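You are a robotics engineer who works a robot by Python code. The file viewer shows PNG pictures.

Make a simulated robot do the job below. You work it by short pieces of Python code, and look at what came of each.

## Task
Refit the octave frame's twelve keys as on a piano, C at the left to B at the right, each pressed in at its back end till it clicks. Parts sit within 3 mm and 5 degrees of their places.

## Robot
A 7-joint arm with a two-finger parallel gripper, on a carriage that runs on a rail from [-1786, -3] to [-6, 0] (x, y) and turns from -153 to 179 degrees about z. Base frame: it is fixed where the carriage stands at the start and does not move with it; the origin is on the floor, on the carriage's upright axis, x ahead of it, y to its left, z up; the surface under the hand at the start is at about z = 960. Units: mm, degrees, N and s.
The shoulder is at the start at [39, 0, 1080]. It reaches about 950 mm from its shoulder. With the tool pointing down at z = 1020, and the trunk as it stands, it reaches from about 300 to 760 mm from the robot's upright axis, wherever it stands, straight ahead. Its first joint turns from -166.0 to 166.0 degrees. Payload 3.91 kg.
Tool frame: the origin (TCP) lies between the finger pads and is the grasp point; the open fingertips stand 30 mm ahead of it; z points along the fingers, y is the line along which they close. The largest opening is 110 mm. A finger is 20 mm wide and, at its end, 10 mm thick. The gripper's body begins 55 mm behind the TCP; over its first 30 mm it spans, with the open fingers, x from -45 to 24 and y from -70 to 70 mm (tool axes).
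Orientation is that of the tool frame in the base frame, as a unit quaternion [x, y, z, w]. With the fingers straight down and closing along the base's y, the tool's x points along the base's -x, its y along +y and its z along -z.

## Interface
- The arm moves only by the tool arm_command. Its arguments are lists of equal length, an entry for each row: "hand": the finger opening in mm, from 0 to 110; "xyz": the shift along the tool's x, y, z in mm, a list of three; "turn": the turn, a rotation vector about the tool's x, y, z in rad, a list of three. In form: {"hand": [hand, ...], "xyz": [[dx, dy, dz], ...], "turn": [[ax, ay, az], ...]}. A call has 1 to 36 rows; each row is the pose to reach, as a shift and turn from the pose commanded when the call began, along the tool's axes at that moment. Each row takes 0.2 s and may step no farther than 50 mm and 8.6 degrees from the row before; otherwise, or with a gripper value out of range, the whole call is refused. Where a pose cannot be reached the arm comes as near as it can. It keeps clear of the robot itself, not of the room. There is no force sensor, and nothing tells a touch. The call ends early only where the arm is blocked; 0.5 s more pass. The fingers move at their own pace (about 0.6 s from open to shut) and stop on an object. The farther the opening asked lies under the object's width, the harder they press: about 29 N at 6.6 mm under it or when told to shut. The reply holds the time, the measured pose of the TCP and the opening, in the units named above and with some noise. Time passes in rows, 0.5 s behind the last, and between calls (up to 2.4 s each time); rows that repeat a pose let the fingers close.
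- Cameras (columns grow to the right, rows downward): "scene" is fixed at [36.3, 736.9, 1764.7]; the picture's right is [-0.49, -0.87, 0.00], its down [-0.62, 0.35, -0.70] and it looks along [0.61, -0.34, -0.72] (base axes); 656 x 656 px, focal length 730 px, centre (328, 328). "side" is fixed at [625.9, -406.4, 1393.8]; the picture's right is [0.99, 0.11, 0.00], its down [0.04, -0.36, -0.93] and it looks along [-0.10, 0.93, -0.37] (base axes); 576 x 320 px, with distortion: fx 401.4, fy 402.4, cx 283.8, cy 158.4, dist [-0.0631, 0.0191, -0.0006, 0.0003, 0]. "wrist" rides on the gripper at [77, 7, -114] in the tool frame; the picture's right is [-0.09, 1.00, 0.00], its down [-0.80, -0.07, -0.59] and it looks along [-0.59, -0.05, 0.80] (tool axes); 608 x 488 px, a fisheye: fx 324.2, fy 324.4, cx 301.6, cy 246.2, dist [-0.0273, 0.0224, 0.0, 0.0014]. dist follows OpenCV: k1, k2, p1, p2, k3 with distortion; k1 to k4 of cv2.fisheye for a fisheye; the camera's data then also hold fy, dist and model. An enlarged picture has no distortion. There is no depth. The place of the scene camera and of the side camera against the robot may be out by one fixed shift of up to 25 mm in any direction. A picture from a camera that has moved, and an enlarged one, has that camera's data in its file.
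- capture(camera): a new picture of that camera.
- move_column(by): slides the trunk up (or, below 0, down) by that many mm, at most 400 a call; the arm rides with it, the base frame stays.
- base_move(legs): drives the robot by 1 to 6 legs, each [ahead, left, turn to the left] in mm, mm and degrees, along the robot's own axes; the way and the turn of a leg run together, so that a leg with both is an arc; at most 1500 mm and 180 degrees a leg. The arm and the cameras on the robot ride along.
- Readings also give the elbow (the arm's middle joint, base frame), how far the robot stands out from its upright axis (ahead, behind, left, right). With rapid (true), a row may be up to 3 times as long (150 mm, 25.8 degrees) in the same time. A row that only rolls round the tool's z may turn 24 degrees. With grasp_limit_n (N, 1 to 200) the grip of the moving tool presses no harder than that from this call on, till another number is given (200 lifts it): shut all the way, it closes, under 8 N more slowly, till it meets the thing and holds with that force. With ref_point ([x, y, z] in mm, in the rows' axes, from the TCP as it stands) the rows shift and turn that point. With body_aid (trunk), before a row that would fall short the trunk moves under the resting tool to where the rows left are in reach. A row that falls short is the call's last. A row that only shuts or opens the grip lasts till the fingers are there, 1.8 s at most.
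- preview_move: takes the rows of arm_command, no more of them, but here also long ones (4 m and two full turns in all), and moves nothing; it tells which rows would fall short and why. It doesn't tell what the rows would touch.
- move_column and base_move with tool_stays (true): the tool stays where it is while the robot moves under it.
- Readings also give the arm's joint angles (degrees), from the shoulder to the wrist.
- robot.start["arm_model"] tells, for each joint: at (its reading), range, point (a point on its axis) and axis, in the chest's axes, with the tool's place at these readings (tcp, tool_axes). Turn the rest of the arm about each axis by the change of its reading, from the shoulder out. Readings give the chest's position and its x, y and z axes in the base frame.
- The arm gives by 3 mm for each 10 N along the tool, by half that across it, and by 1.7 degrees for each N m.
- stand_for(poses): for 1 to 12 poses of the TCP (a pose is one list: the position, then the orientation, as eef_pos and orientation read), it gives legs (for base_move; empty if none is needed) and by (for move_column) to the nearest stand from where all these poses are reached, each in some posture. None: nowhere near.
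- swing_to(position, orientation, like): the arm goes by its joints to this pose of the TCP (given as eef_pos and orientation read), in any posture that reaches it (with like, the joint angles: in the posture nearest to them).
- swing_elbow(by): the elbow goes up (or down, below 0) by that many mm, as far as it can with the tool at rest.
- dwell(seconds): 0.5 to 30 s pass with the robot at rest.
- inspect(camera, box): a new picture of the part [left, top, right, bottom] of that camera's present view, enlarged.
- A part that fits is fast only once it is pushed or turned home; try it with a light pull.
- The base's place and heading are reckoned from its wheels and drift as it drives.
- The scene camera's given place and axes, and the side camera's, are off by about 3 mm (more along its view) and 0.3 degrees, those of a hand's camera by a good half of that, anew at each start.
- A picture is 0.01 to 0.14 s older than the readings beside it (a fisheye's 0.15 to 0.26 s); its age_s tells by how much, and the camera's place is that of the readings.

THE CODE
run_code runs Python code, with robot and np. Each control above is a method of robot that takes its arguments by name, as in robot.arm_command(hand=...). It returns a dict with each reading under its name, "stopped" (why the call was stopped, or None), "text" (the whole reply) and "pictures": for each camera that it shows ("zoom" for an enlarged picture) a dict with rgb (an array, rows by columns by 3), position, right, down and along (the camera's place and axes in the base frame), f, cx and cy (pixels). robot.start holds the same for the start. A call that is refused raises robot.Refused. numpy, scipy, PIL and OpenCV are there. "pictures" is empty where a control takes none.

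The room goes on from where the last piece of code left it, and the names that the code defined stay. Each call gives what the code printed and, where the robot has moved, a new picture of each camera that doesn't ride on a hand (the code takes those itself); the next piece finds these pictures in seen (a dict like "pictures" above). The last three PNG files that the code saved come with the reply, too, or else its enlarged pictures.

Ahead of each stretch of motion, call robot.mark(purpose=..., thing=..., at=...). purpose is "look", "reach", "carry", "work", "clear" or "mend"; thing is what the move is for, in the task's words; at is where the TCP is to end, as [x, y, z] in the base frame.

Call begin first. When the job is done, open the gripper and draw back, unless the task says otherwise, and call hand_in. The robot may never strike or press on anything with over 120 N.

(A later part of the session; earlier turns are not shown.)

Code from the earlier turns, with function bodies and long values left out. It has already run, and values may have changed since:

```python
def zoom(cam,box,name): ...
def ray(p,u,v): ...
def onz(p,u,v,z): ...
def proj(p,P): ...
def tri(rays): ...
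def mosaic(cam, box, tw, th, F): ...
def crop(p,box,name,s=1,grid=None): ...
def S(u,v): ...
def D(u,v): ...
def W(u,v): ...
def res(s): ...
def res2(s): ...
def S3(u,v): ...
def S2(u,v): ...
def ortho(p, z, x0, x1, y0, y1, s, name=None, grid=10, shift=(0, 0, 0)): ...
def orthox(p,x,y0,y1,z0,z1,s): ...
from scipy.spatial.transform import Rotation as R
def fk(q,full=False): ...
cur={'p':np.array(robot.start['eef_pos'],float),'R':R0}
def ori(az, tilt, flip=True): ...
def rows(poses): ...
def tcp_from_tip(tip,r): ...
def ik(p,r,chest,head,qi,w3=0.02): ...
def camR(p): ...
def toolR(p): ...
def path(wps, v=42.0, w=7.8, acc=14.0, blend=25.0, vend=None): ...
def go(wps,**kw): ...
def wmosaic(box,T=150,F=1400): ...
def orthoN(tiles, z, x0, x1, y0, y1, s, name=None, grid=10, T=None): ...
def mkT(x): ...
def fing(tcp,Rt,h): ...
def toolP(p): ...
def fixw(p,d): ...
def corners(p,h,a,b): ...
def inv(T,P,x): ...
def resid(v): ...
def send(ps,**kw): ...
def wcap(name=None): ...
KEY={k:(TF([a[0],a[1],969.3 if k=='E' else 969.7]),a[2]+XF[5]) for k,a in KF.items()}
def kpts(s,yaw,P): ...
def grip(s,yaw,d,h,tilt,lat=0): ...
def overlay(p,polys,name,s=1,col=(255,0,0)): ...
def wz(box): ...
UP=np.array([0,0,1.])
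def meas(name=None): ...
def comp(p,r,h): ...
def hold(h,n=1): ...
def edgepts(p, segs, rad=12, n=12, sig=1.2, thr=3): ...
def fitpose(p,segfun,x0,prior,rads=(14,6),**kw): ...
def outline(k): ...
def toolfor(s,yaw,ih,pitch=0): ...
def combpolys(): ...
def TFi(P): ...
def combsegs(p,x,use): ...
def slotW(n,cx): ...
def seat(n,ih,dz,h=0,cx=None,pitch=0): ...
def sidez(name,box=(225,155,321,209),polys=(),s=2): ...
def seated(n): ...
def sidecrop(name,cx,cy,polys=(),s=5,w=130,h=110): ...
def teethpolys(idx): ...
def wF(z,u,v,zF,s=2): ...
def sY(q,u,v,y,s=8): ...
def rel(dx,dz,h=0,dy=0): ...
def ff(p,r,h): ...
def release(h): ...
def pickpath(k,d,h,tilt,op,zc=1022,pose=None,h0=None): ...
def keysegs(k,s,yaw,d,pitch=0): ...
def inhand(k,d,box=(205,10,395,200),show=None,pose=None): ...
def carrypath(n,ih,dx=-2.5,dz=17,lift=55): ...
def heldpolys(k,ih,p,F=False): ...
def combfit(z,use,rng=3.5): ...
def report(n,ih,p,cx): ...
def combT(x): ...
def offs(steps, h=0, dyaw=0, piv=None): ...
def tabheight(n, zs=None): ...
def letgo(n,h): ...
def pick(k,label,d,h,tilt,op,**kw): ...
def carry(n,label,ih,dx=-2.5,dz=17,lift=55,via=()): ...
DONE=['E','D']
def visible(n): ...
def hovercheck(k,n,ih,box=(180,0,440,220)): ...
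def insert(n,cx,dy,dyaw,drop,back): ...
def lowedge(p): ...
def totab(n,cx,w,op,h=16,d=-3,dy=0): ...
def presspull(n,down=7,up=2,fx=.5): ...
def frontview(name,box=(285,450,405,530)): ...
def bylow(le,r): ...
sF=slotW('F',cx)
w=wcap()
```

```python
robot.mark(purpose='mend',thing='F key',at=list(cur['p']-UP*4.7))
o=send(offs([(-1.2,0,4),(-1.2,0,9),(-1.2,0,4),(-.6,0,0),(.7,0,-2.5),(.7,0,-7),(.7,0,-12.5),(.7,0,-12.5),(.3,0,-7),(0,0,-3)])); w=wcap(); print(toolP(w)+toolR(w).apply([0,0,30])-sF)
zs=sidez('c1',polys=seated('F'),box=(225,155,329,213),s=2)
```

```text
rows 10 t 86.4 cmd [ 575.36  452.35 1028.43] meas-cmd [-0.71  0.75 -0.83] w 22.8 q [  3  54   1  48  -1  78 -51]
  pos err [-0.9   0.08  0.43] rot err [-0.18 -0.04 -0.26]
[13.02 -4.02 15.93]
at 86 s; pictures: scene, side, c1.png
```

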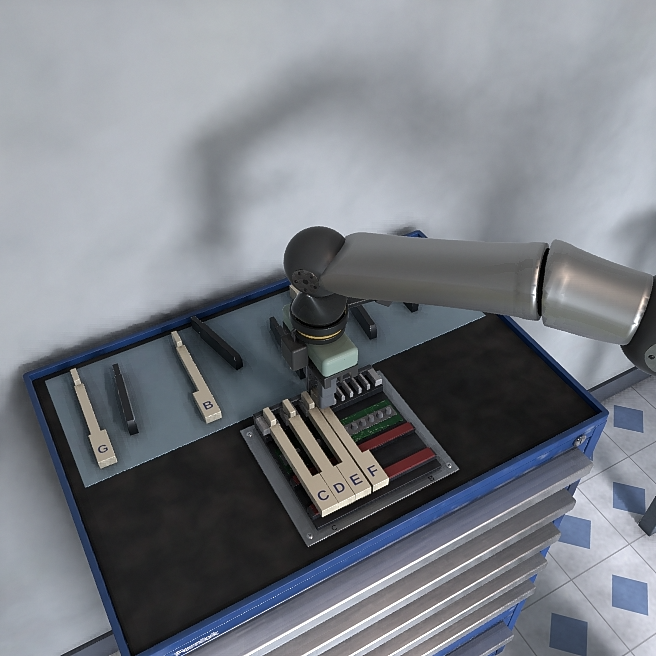

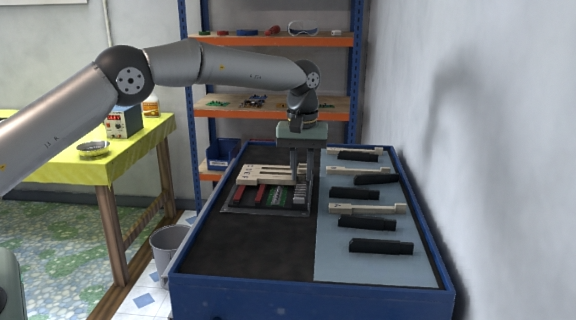

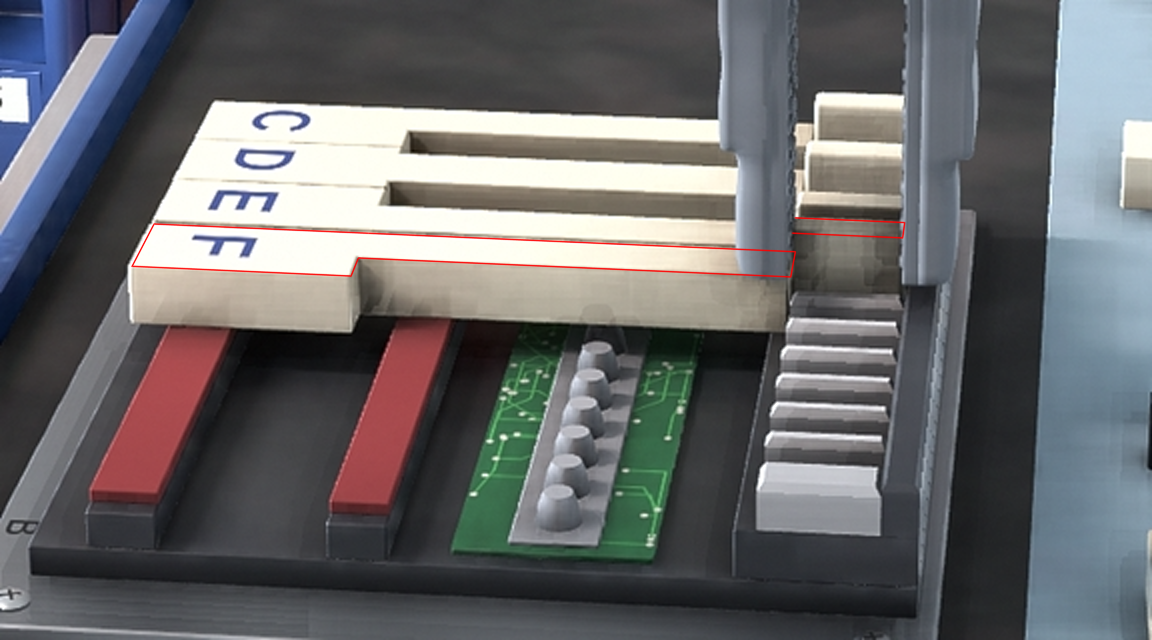

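```python
robot.mark(purpose='work',thing='F key',at=list(cur['p']))
o=send(offs([(0,0,1.3)])); w=wcap(); print(toolP(w)+toolR(w).apply([0,0,30])-sF)
zs=sidez('c1',polys=seated('F'),box=(225,155,329,213),s=2)
```

```text
rows 1 t 86.8 cmd [ 575.36  452.35 1029.73] meas-cmd [-0.71  0.75 -2.13] w 22.8 q [  3  54   1  48  -1  78 -51]
  pos err [-0.92  0.12 -0.81] rot err [-0.2  -0.03 -0.26]
[13.   -3.99 15.99]
at 87 s; pictures: scene, side, c1.png
```

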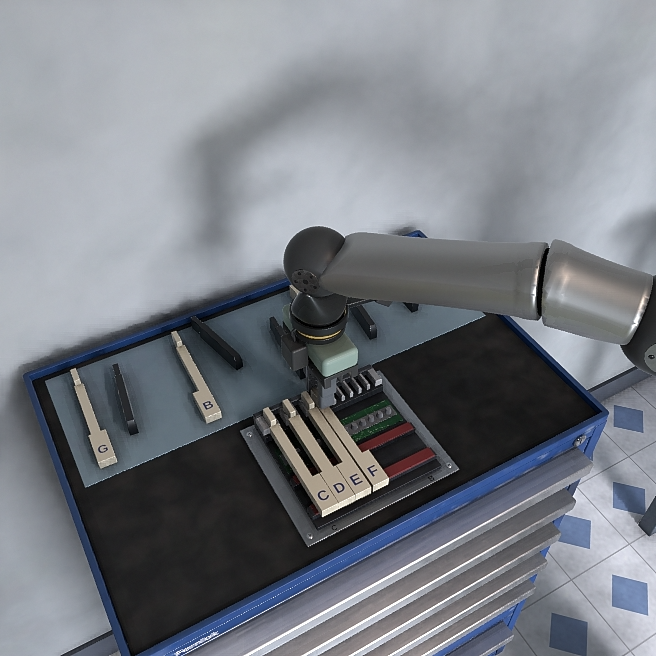

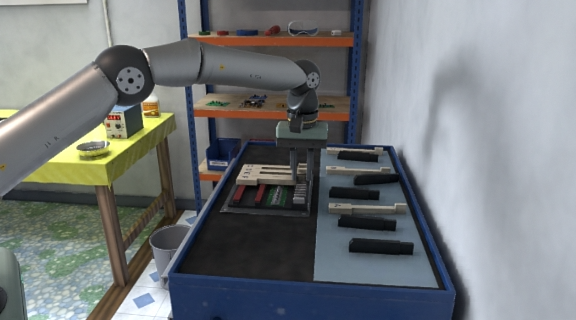

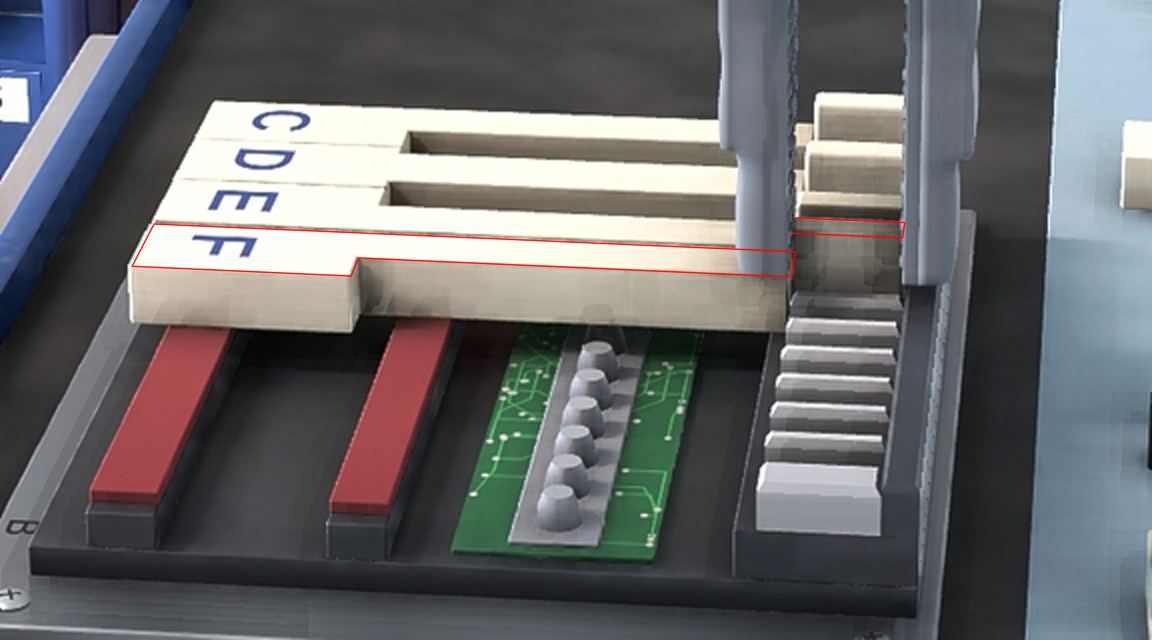

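```python
robot.mark(purpose='clear',thing='F key',at=list(cur['p']+UP*30))
o=send([(cur['p']-UP*2.5,cur['R'],34)])
gp,gr=grip(*KEY['B'],63.5,3,60)
ps=path([(cur['p']+UP*35,cur['R'],34),ff(gp+UP*62,gr,26),ff(gp+UP*18,gr,26)],blend=22,vend=5,w=8.2)
t=robot.preview_move(**rows(ps))['text']; print(len(ps),t)
HP=np.array([[x,y,z] for x in(-24,24) for y in(-70,0,70) for z in(-55,-100)]+[[-45,y,z] for y in(-18,18) for z in(-60,-100)]+[[x,y,30] for x in(-10,10) for y in(-28,28)]+[[x,y,z] for x in(65,100) for y in(-15,25) for z in (-105,-140)])
for p_,r_,h_ in ps[::2]:
    Q=p_+r_.apply(HP); i=Q[:,2].argmin(); j=Q[:16,2].argmin(); print(Q[i],Q[j],end=' | ')
if 'every row' in t:
    robot.mark(purpose='reach',thing='B key',at=list(gp))
    o=send(ps); w=meas('w'); zs=sidez('c1',box=(265,125,385,193),s=2)
```

```text
rows 1 t 87.6 cmd [ 575.36  452.35 1027.23] meas-cmd [-0.71  0.85  0.67] w 33.8 q [  3  54   1  48  -1  78 -51]
20 would fall short: row 9, 10 (row 9: the arm is stretched; short by 15.0 mm and 8.0 degrees; another posture of the arm reaches the last pose; with body_aid the robot looks for a place from which the rows are in reach)
[ 603.34  462.41 1005.12] [ 645.31  476.5  1090.12] | [ 553.99  465.5  1030.06] [ 507.34  479.76 1112.56] | [ 574.29  474.61 1024.97] [ 515.34  487.44 1099.43] | [ 596.77  484.39 1021.54] [ 527.21  492.37 1086.99] | [ 621.02  495.48 1019.91] [ 543.29  495.52 1075.98] | [ 646.5   508.41 1020.06] [ 563.63  497.99 1067.06] | [ 672.57  523.56 1021.84] [ 587.86  556.98 1055.49] | [ 697.26  540.23 1024.82] [ 604.27  559.2  1045.26] | [ 709.16  604.57 1010.29] [ 613.58  595.94 1024.98] | [709.25 604.67 986.16] [ 613.67  596.04 1000.85] |
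at 88 s; pictures: scene, side
```

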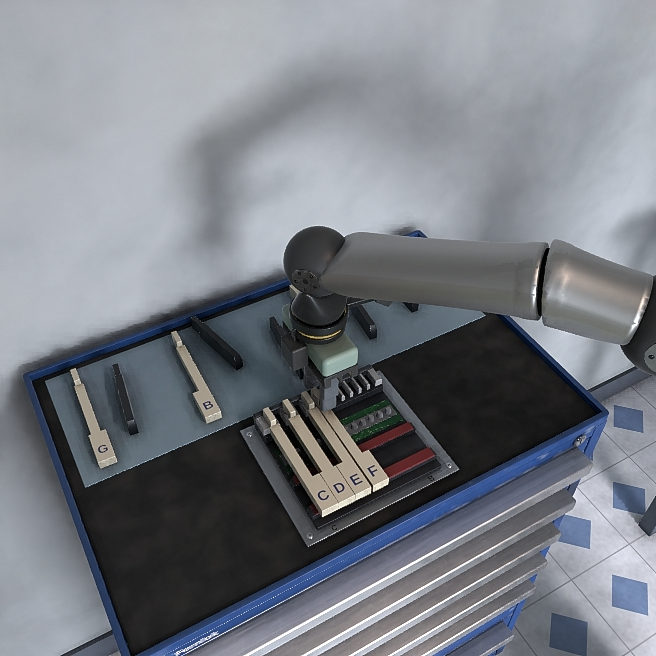

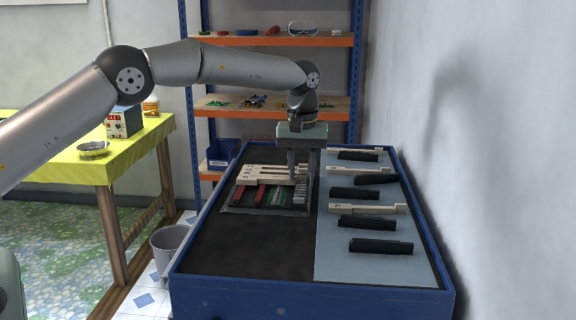

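```python
SHO=np.array([-1.2+40*np.cos(np.radians(40.8)),-0.4+40*np.sin(np.radians(40.8)),1080.8])
def wristL(ps): return np.array([np.linalg.norm(p_-r_.apply([0,0,205])-SHO) for p_,r_,h_ in ps])
mid=ori(-42,36)
ps=path([(cur['p']+UP*35,cur['R'],34),([595,520,1058],mid,30),ff(gp+UP*58,gr,26),ff(gp+UP*18,gr,26)],blend=22,vend=5,w=8.2)
print(wristL(ps).round()); print([int((p_+r_.apply(HP))[:,2].min()) for p_,r_,h_ in ps])
t=robot.preview_move(**rows(ps))['text']; print(len(ps),t)
if 'every row' in t:
    robot.mark(purpose='reach',thing='B key',at=list(gp))
    o=send(ps); w=meas('w'); zs=sidez('c1',box=(265,125,385,193),s=2)
```

```text
[711. 716. 726. 735. 743. 749. 754. 758. 760. 760. 756. 752. 748. 743. 740. 737. 735. 735. 734. 734.]
[1005, 1024, 1030, 1028, 1027, 1026, 1026, 1026, 1027, 1027, 1025, 1024, 1023, 1022, 1022, 1021, 1010, 995, 986, 982]
20 would fall short: row 6, 7, 8, 9, 10, 11, 12, 13 (row 6: the arm is stretched; short by 5.0 mm and 3.0 degrees; another posture of the arm reaches the last pose; with body_aid the robot looks for a place from which the rows are in reach)
at 88 s; pictures: scene, side
```

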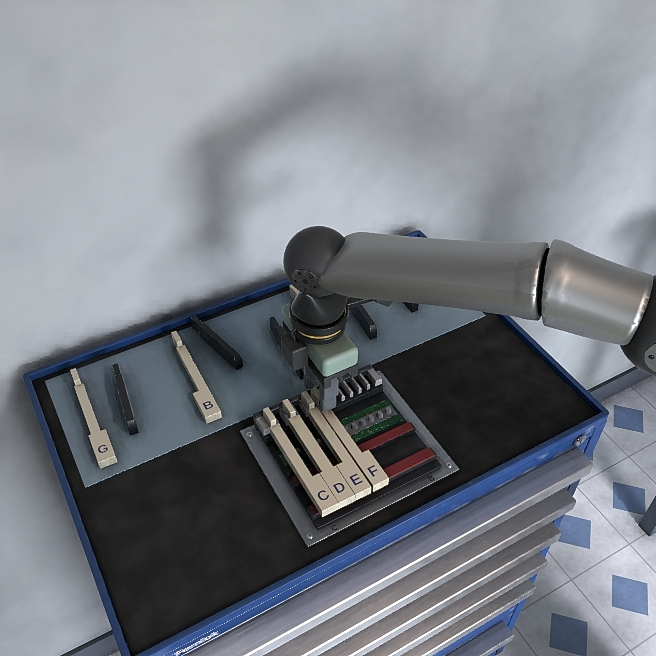

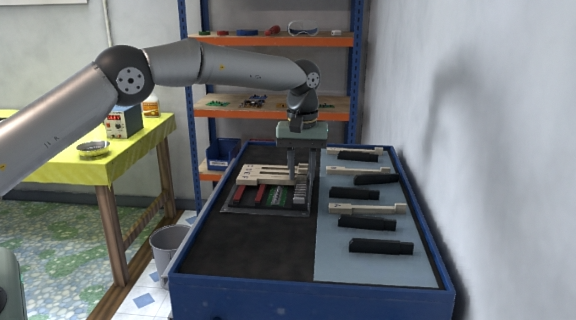

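```python
mid=R.from_euler('y',-32,degrees=True)*ori(-45,0)
ps=path([(cur['p']+UP*35,cur['R'],34),([622,512,1056],mid,30),ff(gp+UP*58,gr,26),ff(gp+UP*18,gr,26)],blend=22,vend=5,w=8.2)
print(wristL(ps).round()); print([int((p_+r_.apply(HP))[:,2].min()) for p_,r_,h_ in ps])
t=robot.preview_move(**rows(ps))['text']; print(len(ps),t)
if 'every row' in t:
    robot.mark(purpose='reach',thing='B key',at=list(gp))
    o=send(ps); w=meas('w'); zs=sidez('c1',box=(265,125,385,193),s=2)
```

```text
[711. 716. 719. 719. 718. 716. 712. 708. 704. 708. 714. 720. 725. 730. 733. 735. 735. 735. 734. 734.]
[1005, 1024, 1029, 1026, 1024, 1021, 1019, 1017, 1016, 1015, 1015, 1016, 1017, 1018, 1020, 1020, 1010, 995, 986, 982]
20 every row is in reach
rows 20 t 91.9 cmd [ 687.87  576.98 1006.19] meas-cmd [0.18 1.12 0.61] w 25.6 q [ -12   73  -14   32  -47   45 -101]
  pos err [-1.28 -0.24 -0.48] rot err [ 0.01 -0.16 -0.11]
at 92 s; pictures: scene, side, w.png, c1.png
```

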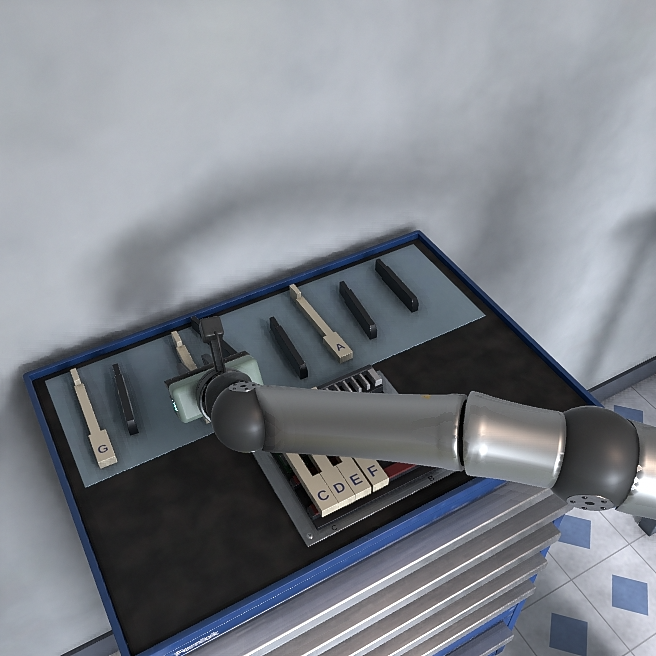

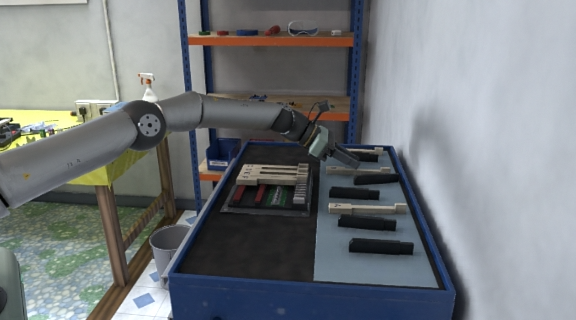

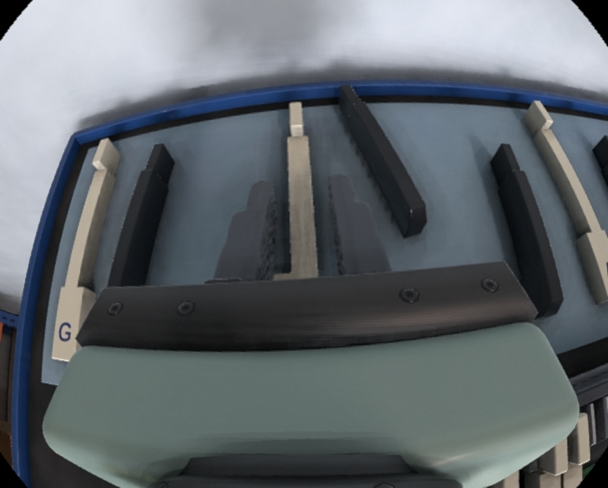

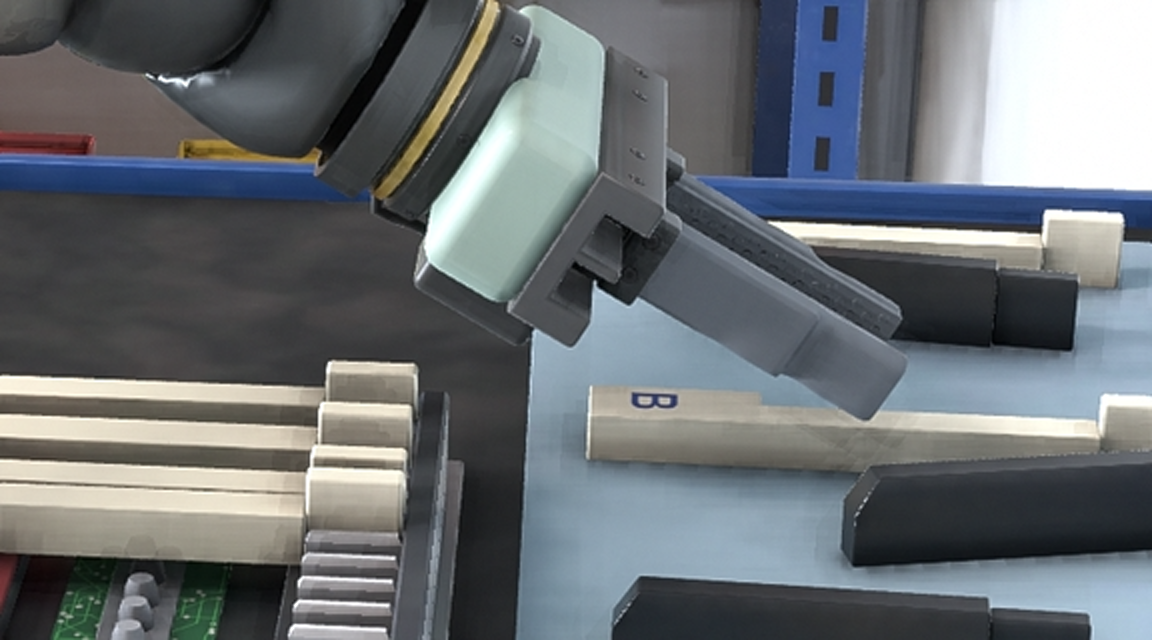

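```python
ps=offs([(0,0,-5,25),(0,0,-11,24),(0,0,-16,24),(0,0,-18,24),(0,0,-18,0)])
o=send(ps); assert 10<o['width']<14
IH=inhand('B',63.5,box=(215,60,385,230),show='c1')
carry('B','B key',IH,lift=58)
cx=hovercheck('B','B',IH,box=(150,30,380,240))
```

```text
rows 5 t 93.5 cmd [687.87 576.98 988.19] meas-cmd [ 0.18 -0.78  0.41] w 11.7 q [-12  74 -15  33 -48  44 -99]
  key shift, yaw vs tool [-0.01 -1.57 -0.19] 60 res 0.48 low edge in key frame [-62.68  -0.22   4.19]
rows 15 t 96.9 cmd [ 476.67  376.1  1026.86] meas-cmd [ 0.78 -1.1   0.54] w 11.6 q [-59  43 -60 119 -92  13 -32]
  pos err [-1.04 -0.81  0.86] rot err [-0.08  0.07 -0.33]
  comb [-2.5   0.95  0.03  0.11] grid [-2.75  1.    0.  ] score 0.58 95 res 0.24
  refined [-2.29  0.99 -0.08  0.19  0.16  0.02] 114 res 0.24
  shoulder - slot [-1.09 -0.92 17.54] key rot [-0.08  0.07 -0.42]
at 97 s; pictures: scene, side, c1.png, c3.png, c2.png
```

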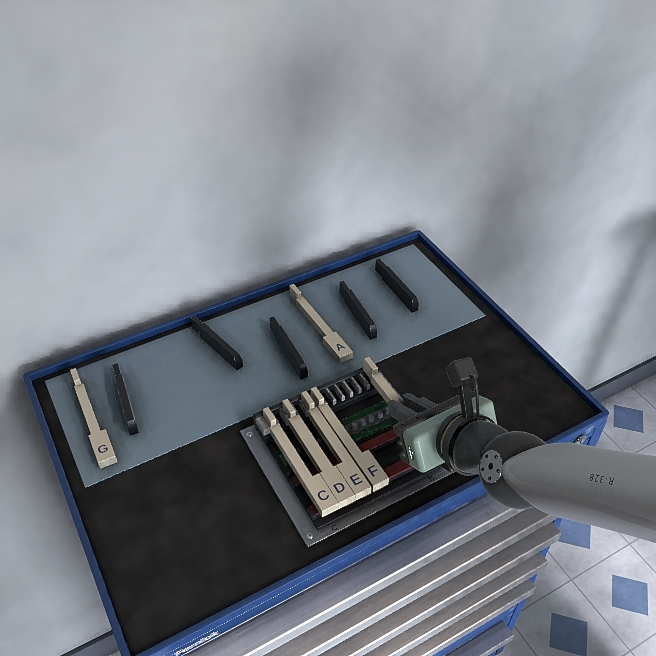

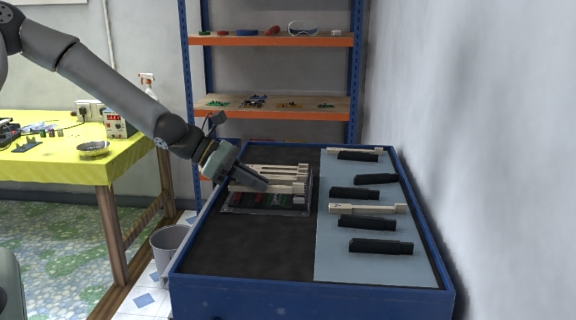

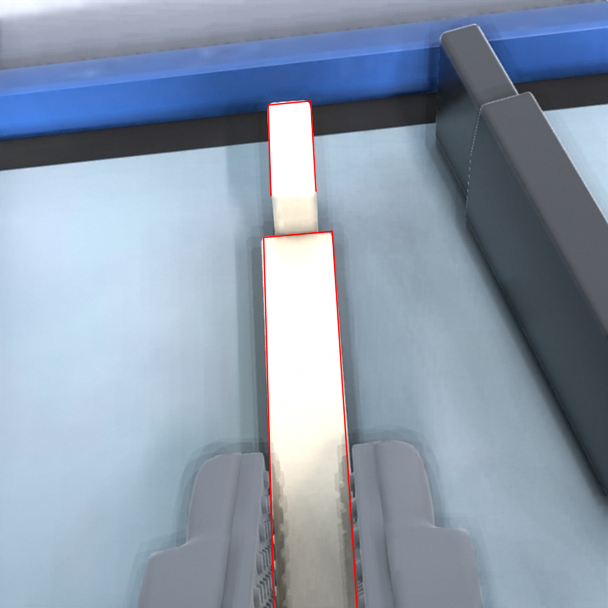

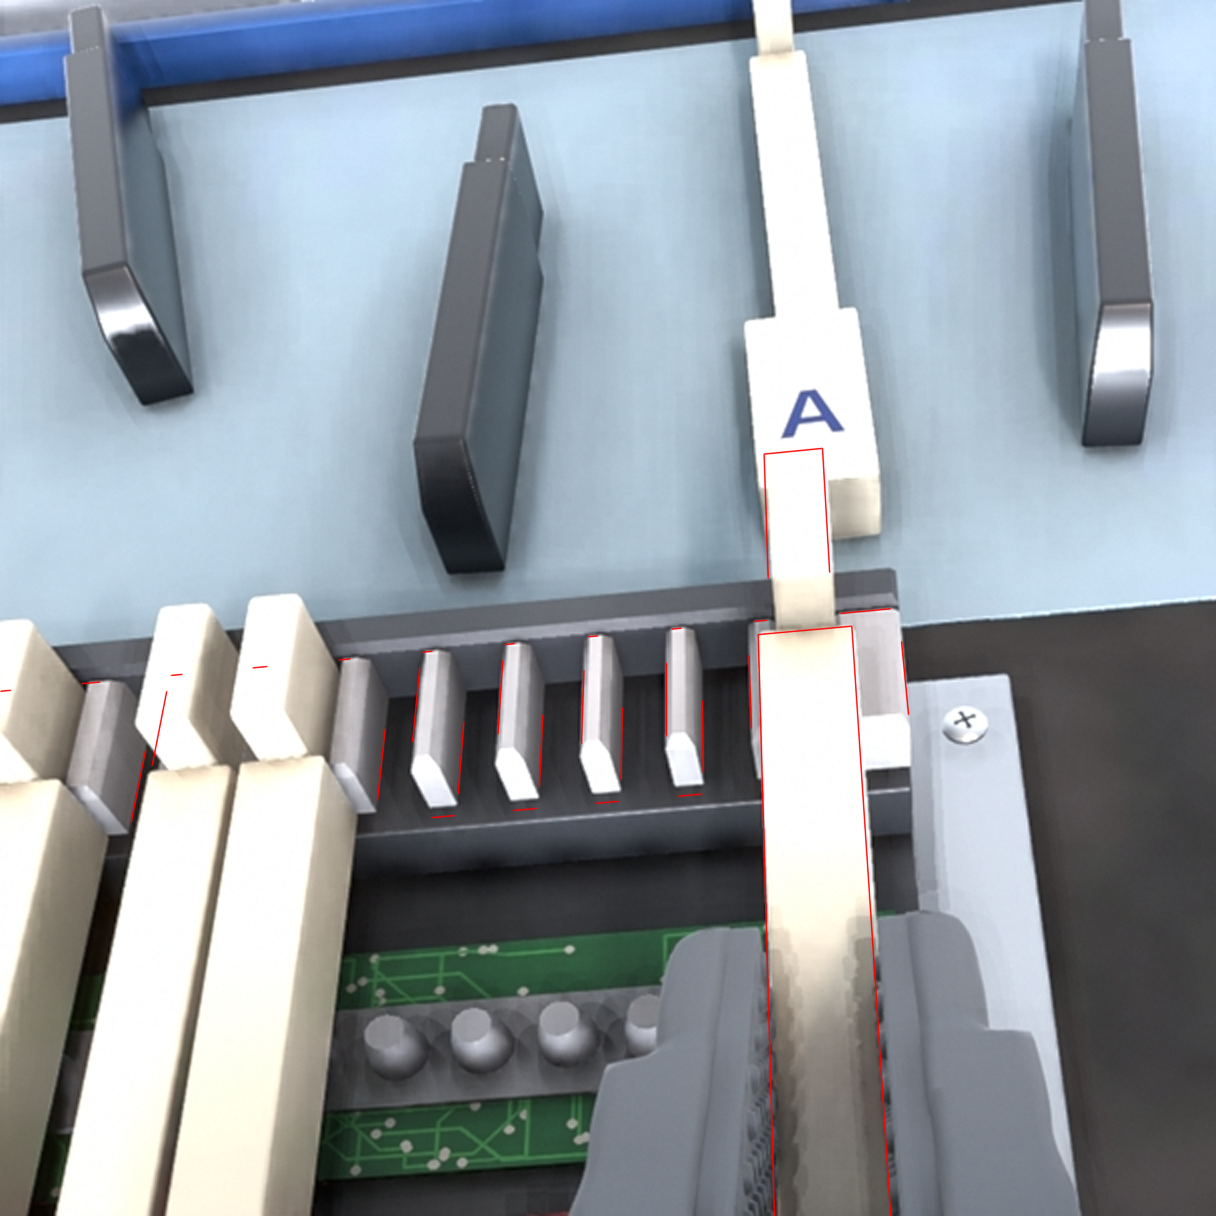

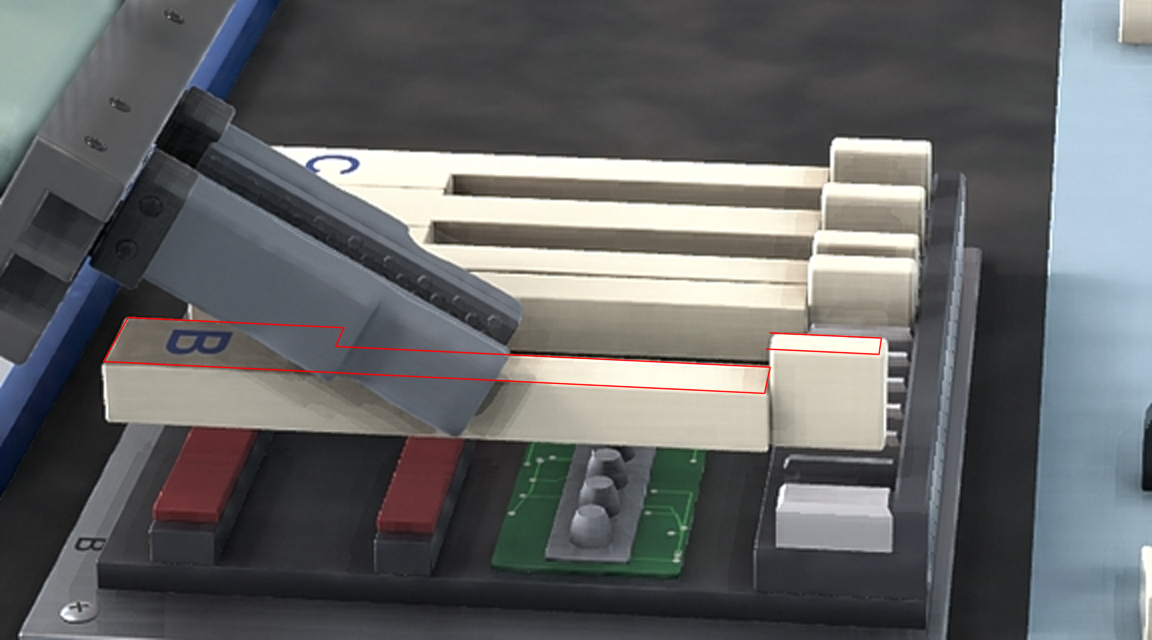

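```python
o=insert('B',cx,.9,.35,15.6,3.4)
w=wcap(); zs=sidez('c1',polys=seated('B'),box=(218,165,322,223))
```

```text
rows 6 t 98.8 cmd [ 480.07  376.49 1011.26] meas-cmd [-1.42 -1.19 -1.26] w 11.6 q [ -57   44  -58  119 -100   14  -23]
  pos err [-2.55 -1.59 -0.07] rot err [-0.03  0.11 -0.39]
at 99 s; pictures: scene, side, c1.png
```

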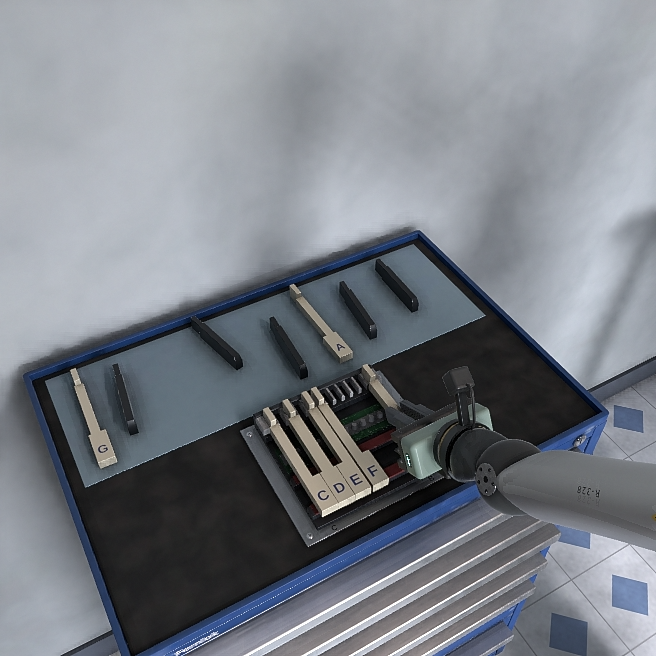

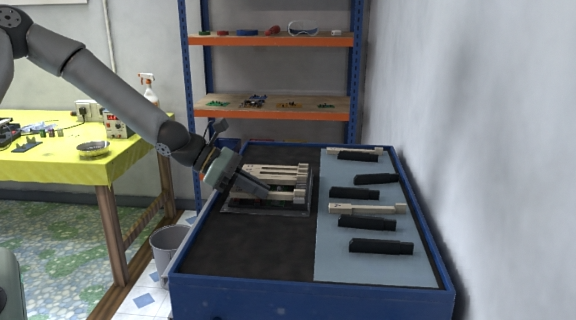

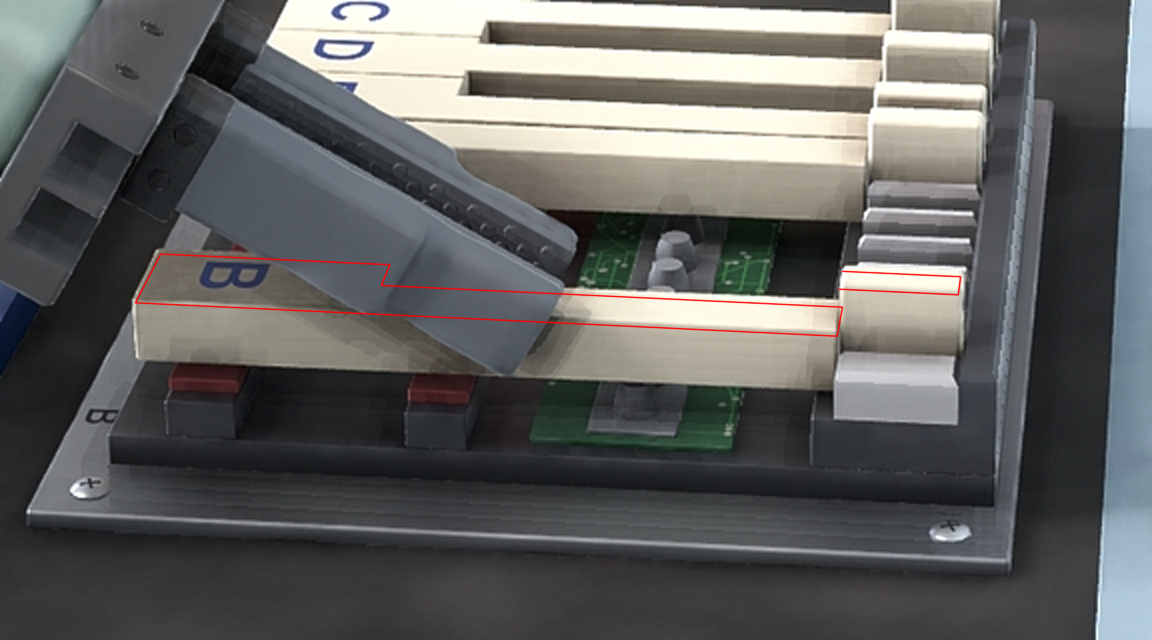

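```python
def tabmove(n,dv,op):
    dv=np.array(dv,float); robot.mark(purpose='reach',thing=n+' key back end',at=list(cur['p']+dv))
    p0=cur['p'].copy(); cur['h']=op
    return [(p0,cur['R'],op)]+path([(p0+[0,0,dv[2]+4],cur['R'],op),(p0+dv+[-6,0,4],cur['R'],op),(p0+dv,cur['R'],op)],blend=8,acc=12,vend=5)
o=send(tabmove('B',[74.5,-.3,10.5],16)); w=wcap(); print(lowedge(w)-slotW('B',cx))
DONE.append('B')
zs=sidez('c1',polys=seated('B'),box=(218,165,322,223)); z=wz([220,110,390,280]); overlay(z,[],'c3',1)
zc=frontview('c2',box=(350,410,460,510))
```

```text
rows 8 t 100.9 cmd [ 554.57  376.19 1021.76] meas-cmd [ 0.58  0.01 -1.06] w 15.9 q [ -46   47  -56  109 -101    8  -26]
  pos err [-0.23 -0.47 -1.46] rot err [-0.16  0.08 -0.11]
[14.94 -0.41 14.38]
at 101 s; pictures: scene, side, c1.png, c3.png, c2.png
```

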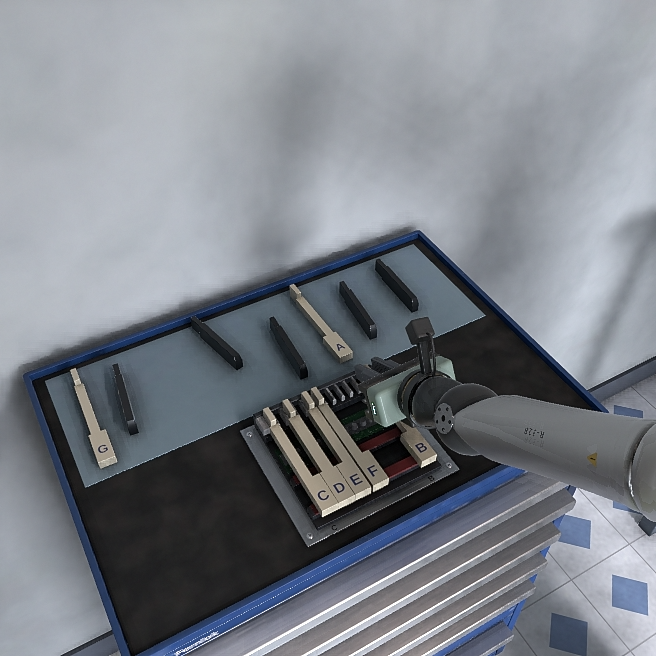

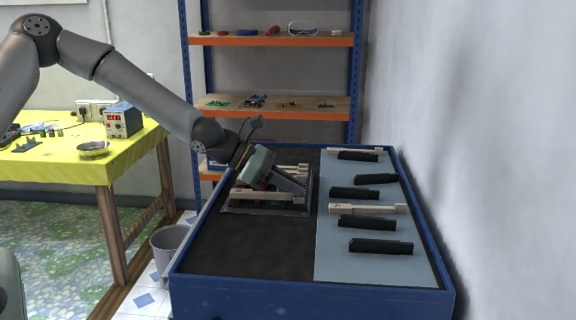

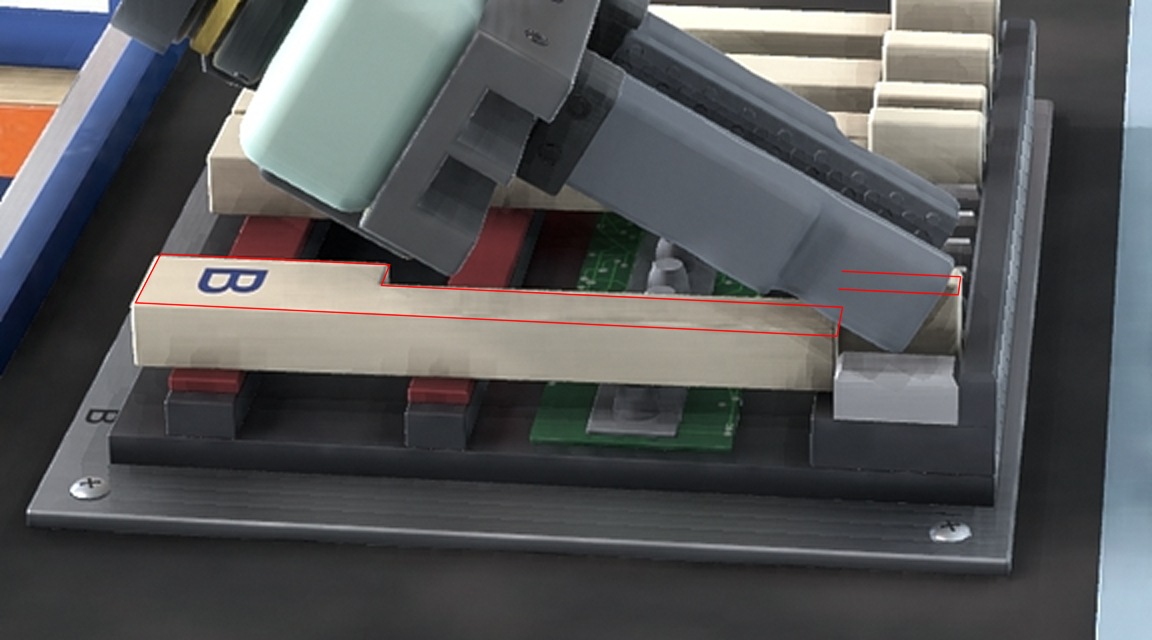

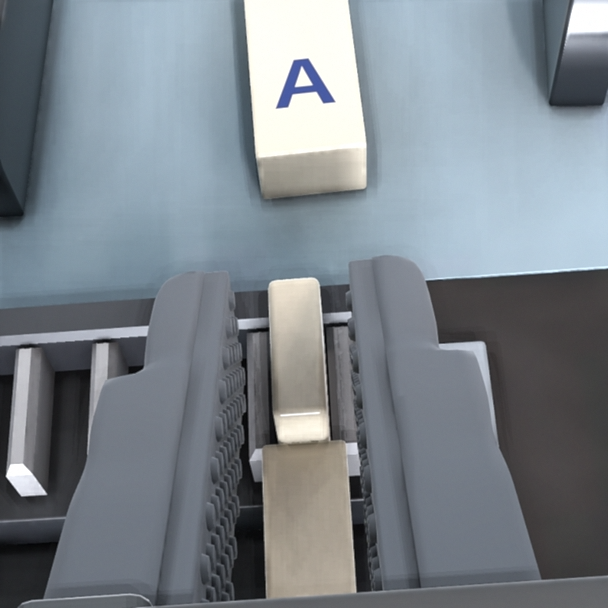

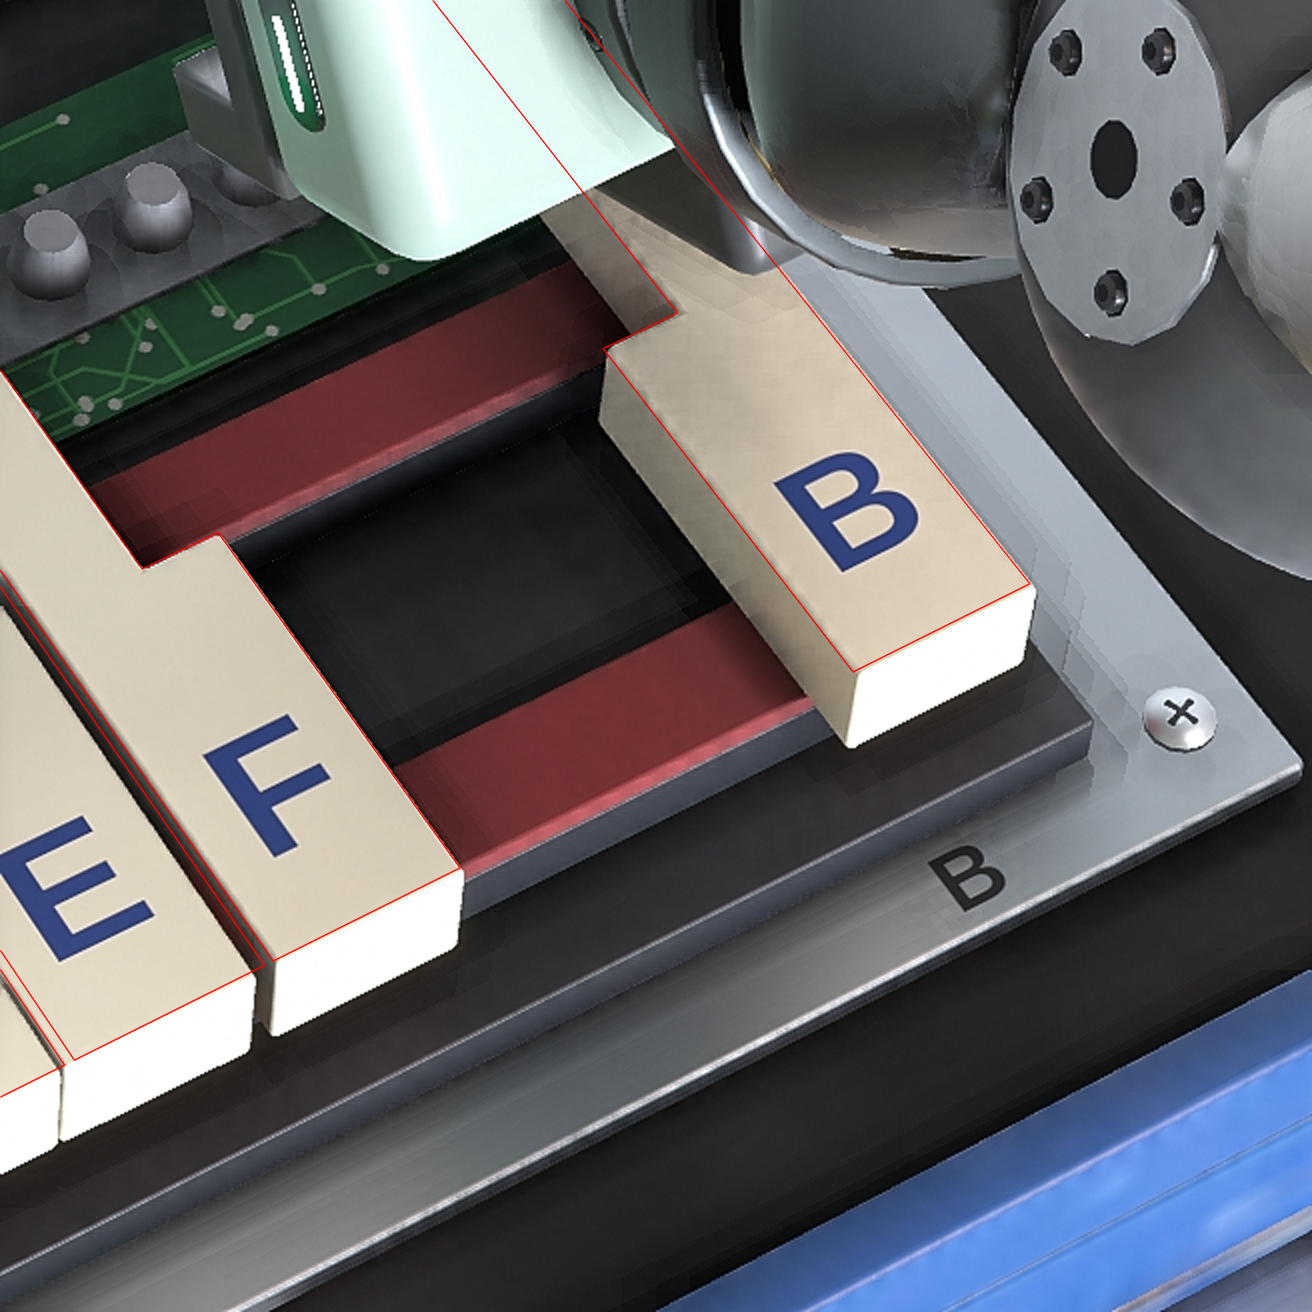

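```python
def presspull(n,dy=0,dz=0,down=7,pull=2,fx=.5,op=None):
    robot.mark(purpose='work',thing=n+' key',at=list(cur['p']+[0,0,dz-1.5]))
    st=[(0,dy,dz,cur['h'])] if (abs(dy)>.2 or abs(dz)>.2) else []
    st+=[(0,dy,dz,0),(fx,dy,dz-down/2),(fx,dy,dz-down),(fx,dy,dz-down),(fx/2,dy,dz-3),(0,dy,dz-1.5+pull)]
    return send(offs(st))
o=presspull('B',dy=-.4,dz=1,down=6.2,pull=1.5); w=wcap()
zs=sidez('c1',polys=seated('B'),box=(218,165,322,223))
```

```text
rows 7 t 102.8 cmd [ 554.57  375.79 1022.76] meas-cmd [ 0.68  0.81 -1.76] w 6.7 q [ -46   48  -57  109 -101    8  -26]
  pos err [-0.09  0.15  0.25] rot err [-0.27 -0.12 -0.06]
at 103 s; pictures: scene, side, c1.png
```

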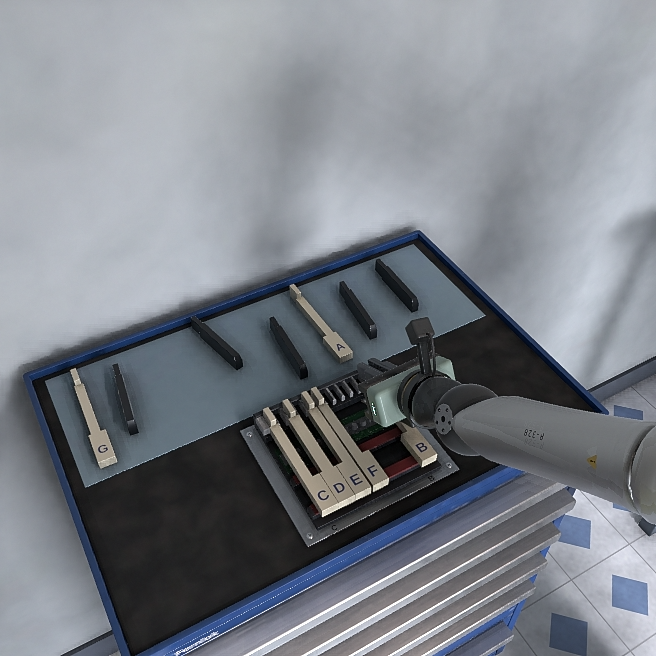

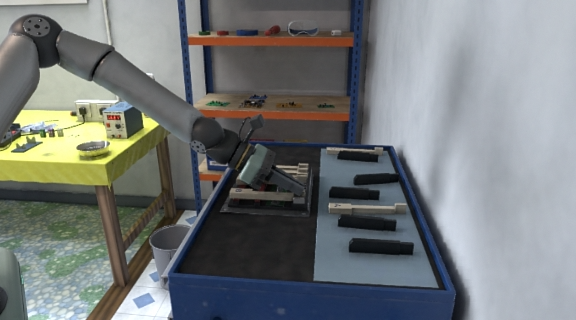

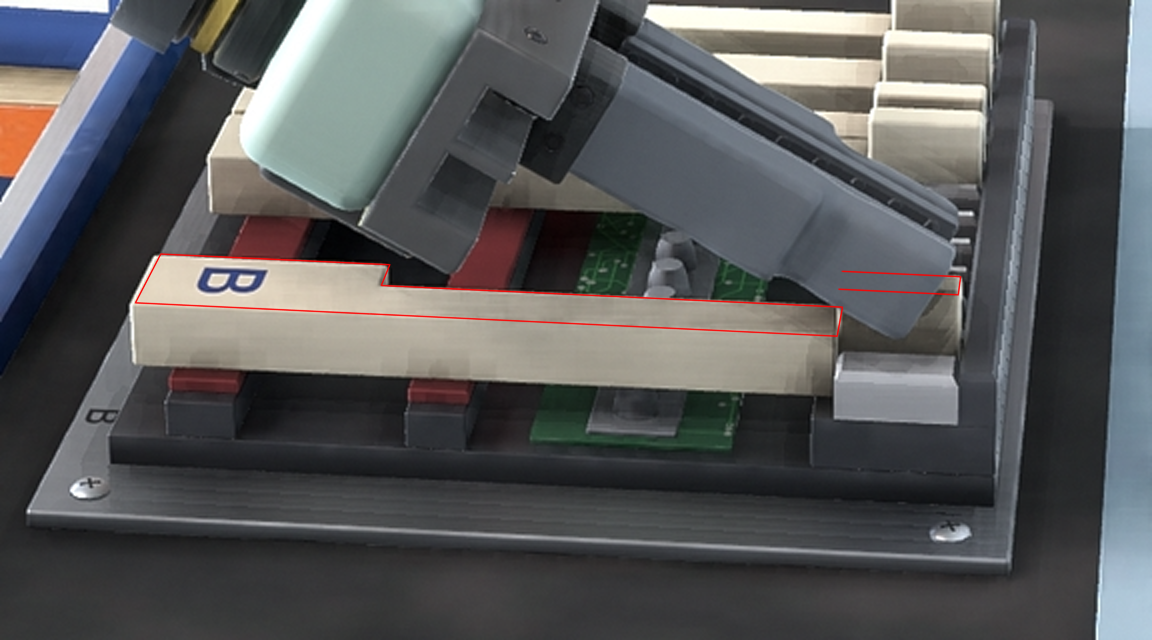

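```python
robot.mark(purpose='clear',thing='B key',at=list(cur['p']+UP*30))
o=send([(cur['p']-UP*1.2,cur['R'],16)])
def padpose(c,az,tilt,op,h,back=3,gap=0,zt=961.2):
    # left pad touches the point c (x,y), 'back' behind its low corner
    a=np.radians(az); f=np.array([np.cos(a),np.sin(a),0]); l=np.array([-np.sin(a),np.cos(a),0]); r=ori(az,tilt)
    le=np.array([c[0],c[1],zt+h])+f*back+l*(gap-op/2)
    return ff(bylow(le,r),r,op)
c1=kpts(*KEY['k1'],[-90,5.75,0]); print(c1)
P0=padpose(c1,30,58,36,2,gap=5)
ps=path([(cur['p']+UP*32,cur['R'],20),(P0[0]+UP*62,P0[1],36),P0],blend=22,vend=4.5)
print(wristL(ps).round()); print([int((p_+r_.apply(HP))[:,2].min()) for p_,r_,h_ in ps])
t=robot.preview_move(**rows(ps))['text']; print(len(ps),t)
if 'every row' in t:
    robot.mark(purpose='reach',thing='far black key',at=list(P0[0]))
    o=send(ps); w=meas('w'); zs=sidez('c1',box=(285,120,405,188),s=2); print(lowedge(w))
```

```text
rows 1 t 103.5 cmd [ 554.57  375.79 1021.56] meas-cmd [-0.72  1.01  0.94] w 15.8 q [ -47   48  -57  109 -101    8  -26]
[662.4  689.97 961.12]
[494. 499. 520. 549. 578. 608. 639. 671. 702. 727. 735. 734. 733. 733. 733.]
[1005, 1024, 1029, 1028, 1028, 1027, 1027, 1026, 1026, 1023, 1008, 989, 975, 966, 963]
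15 every row is in reach
rows 15 t 106.8 cmd [654.85 670.34 987.98] meas-cmd [ 0.4   0.56 -0.58] w 35.8 q [  -7   73    7   33  -53   26 -125]
  pos err [-1.46  1.05  0.87] rot err [-0.05  0.05 -0.01]
[670.82 681.44 964.45]
at 107 s; pictures: scene, side, w.png, c1.png
```

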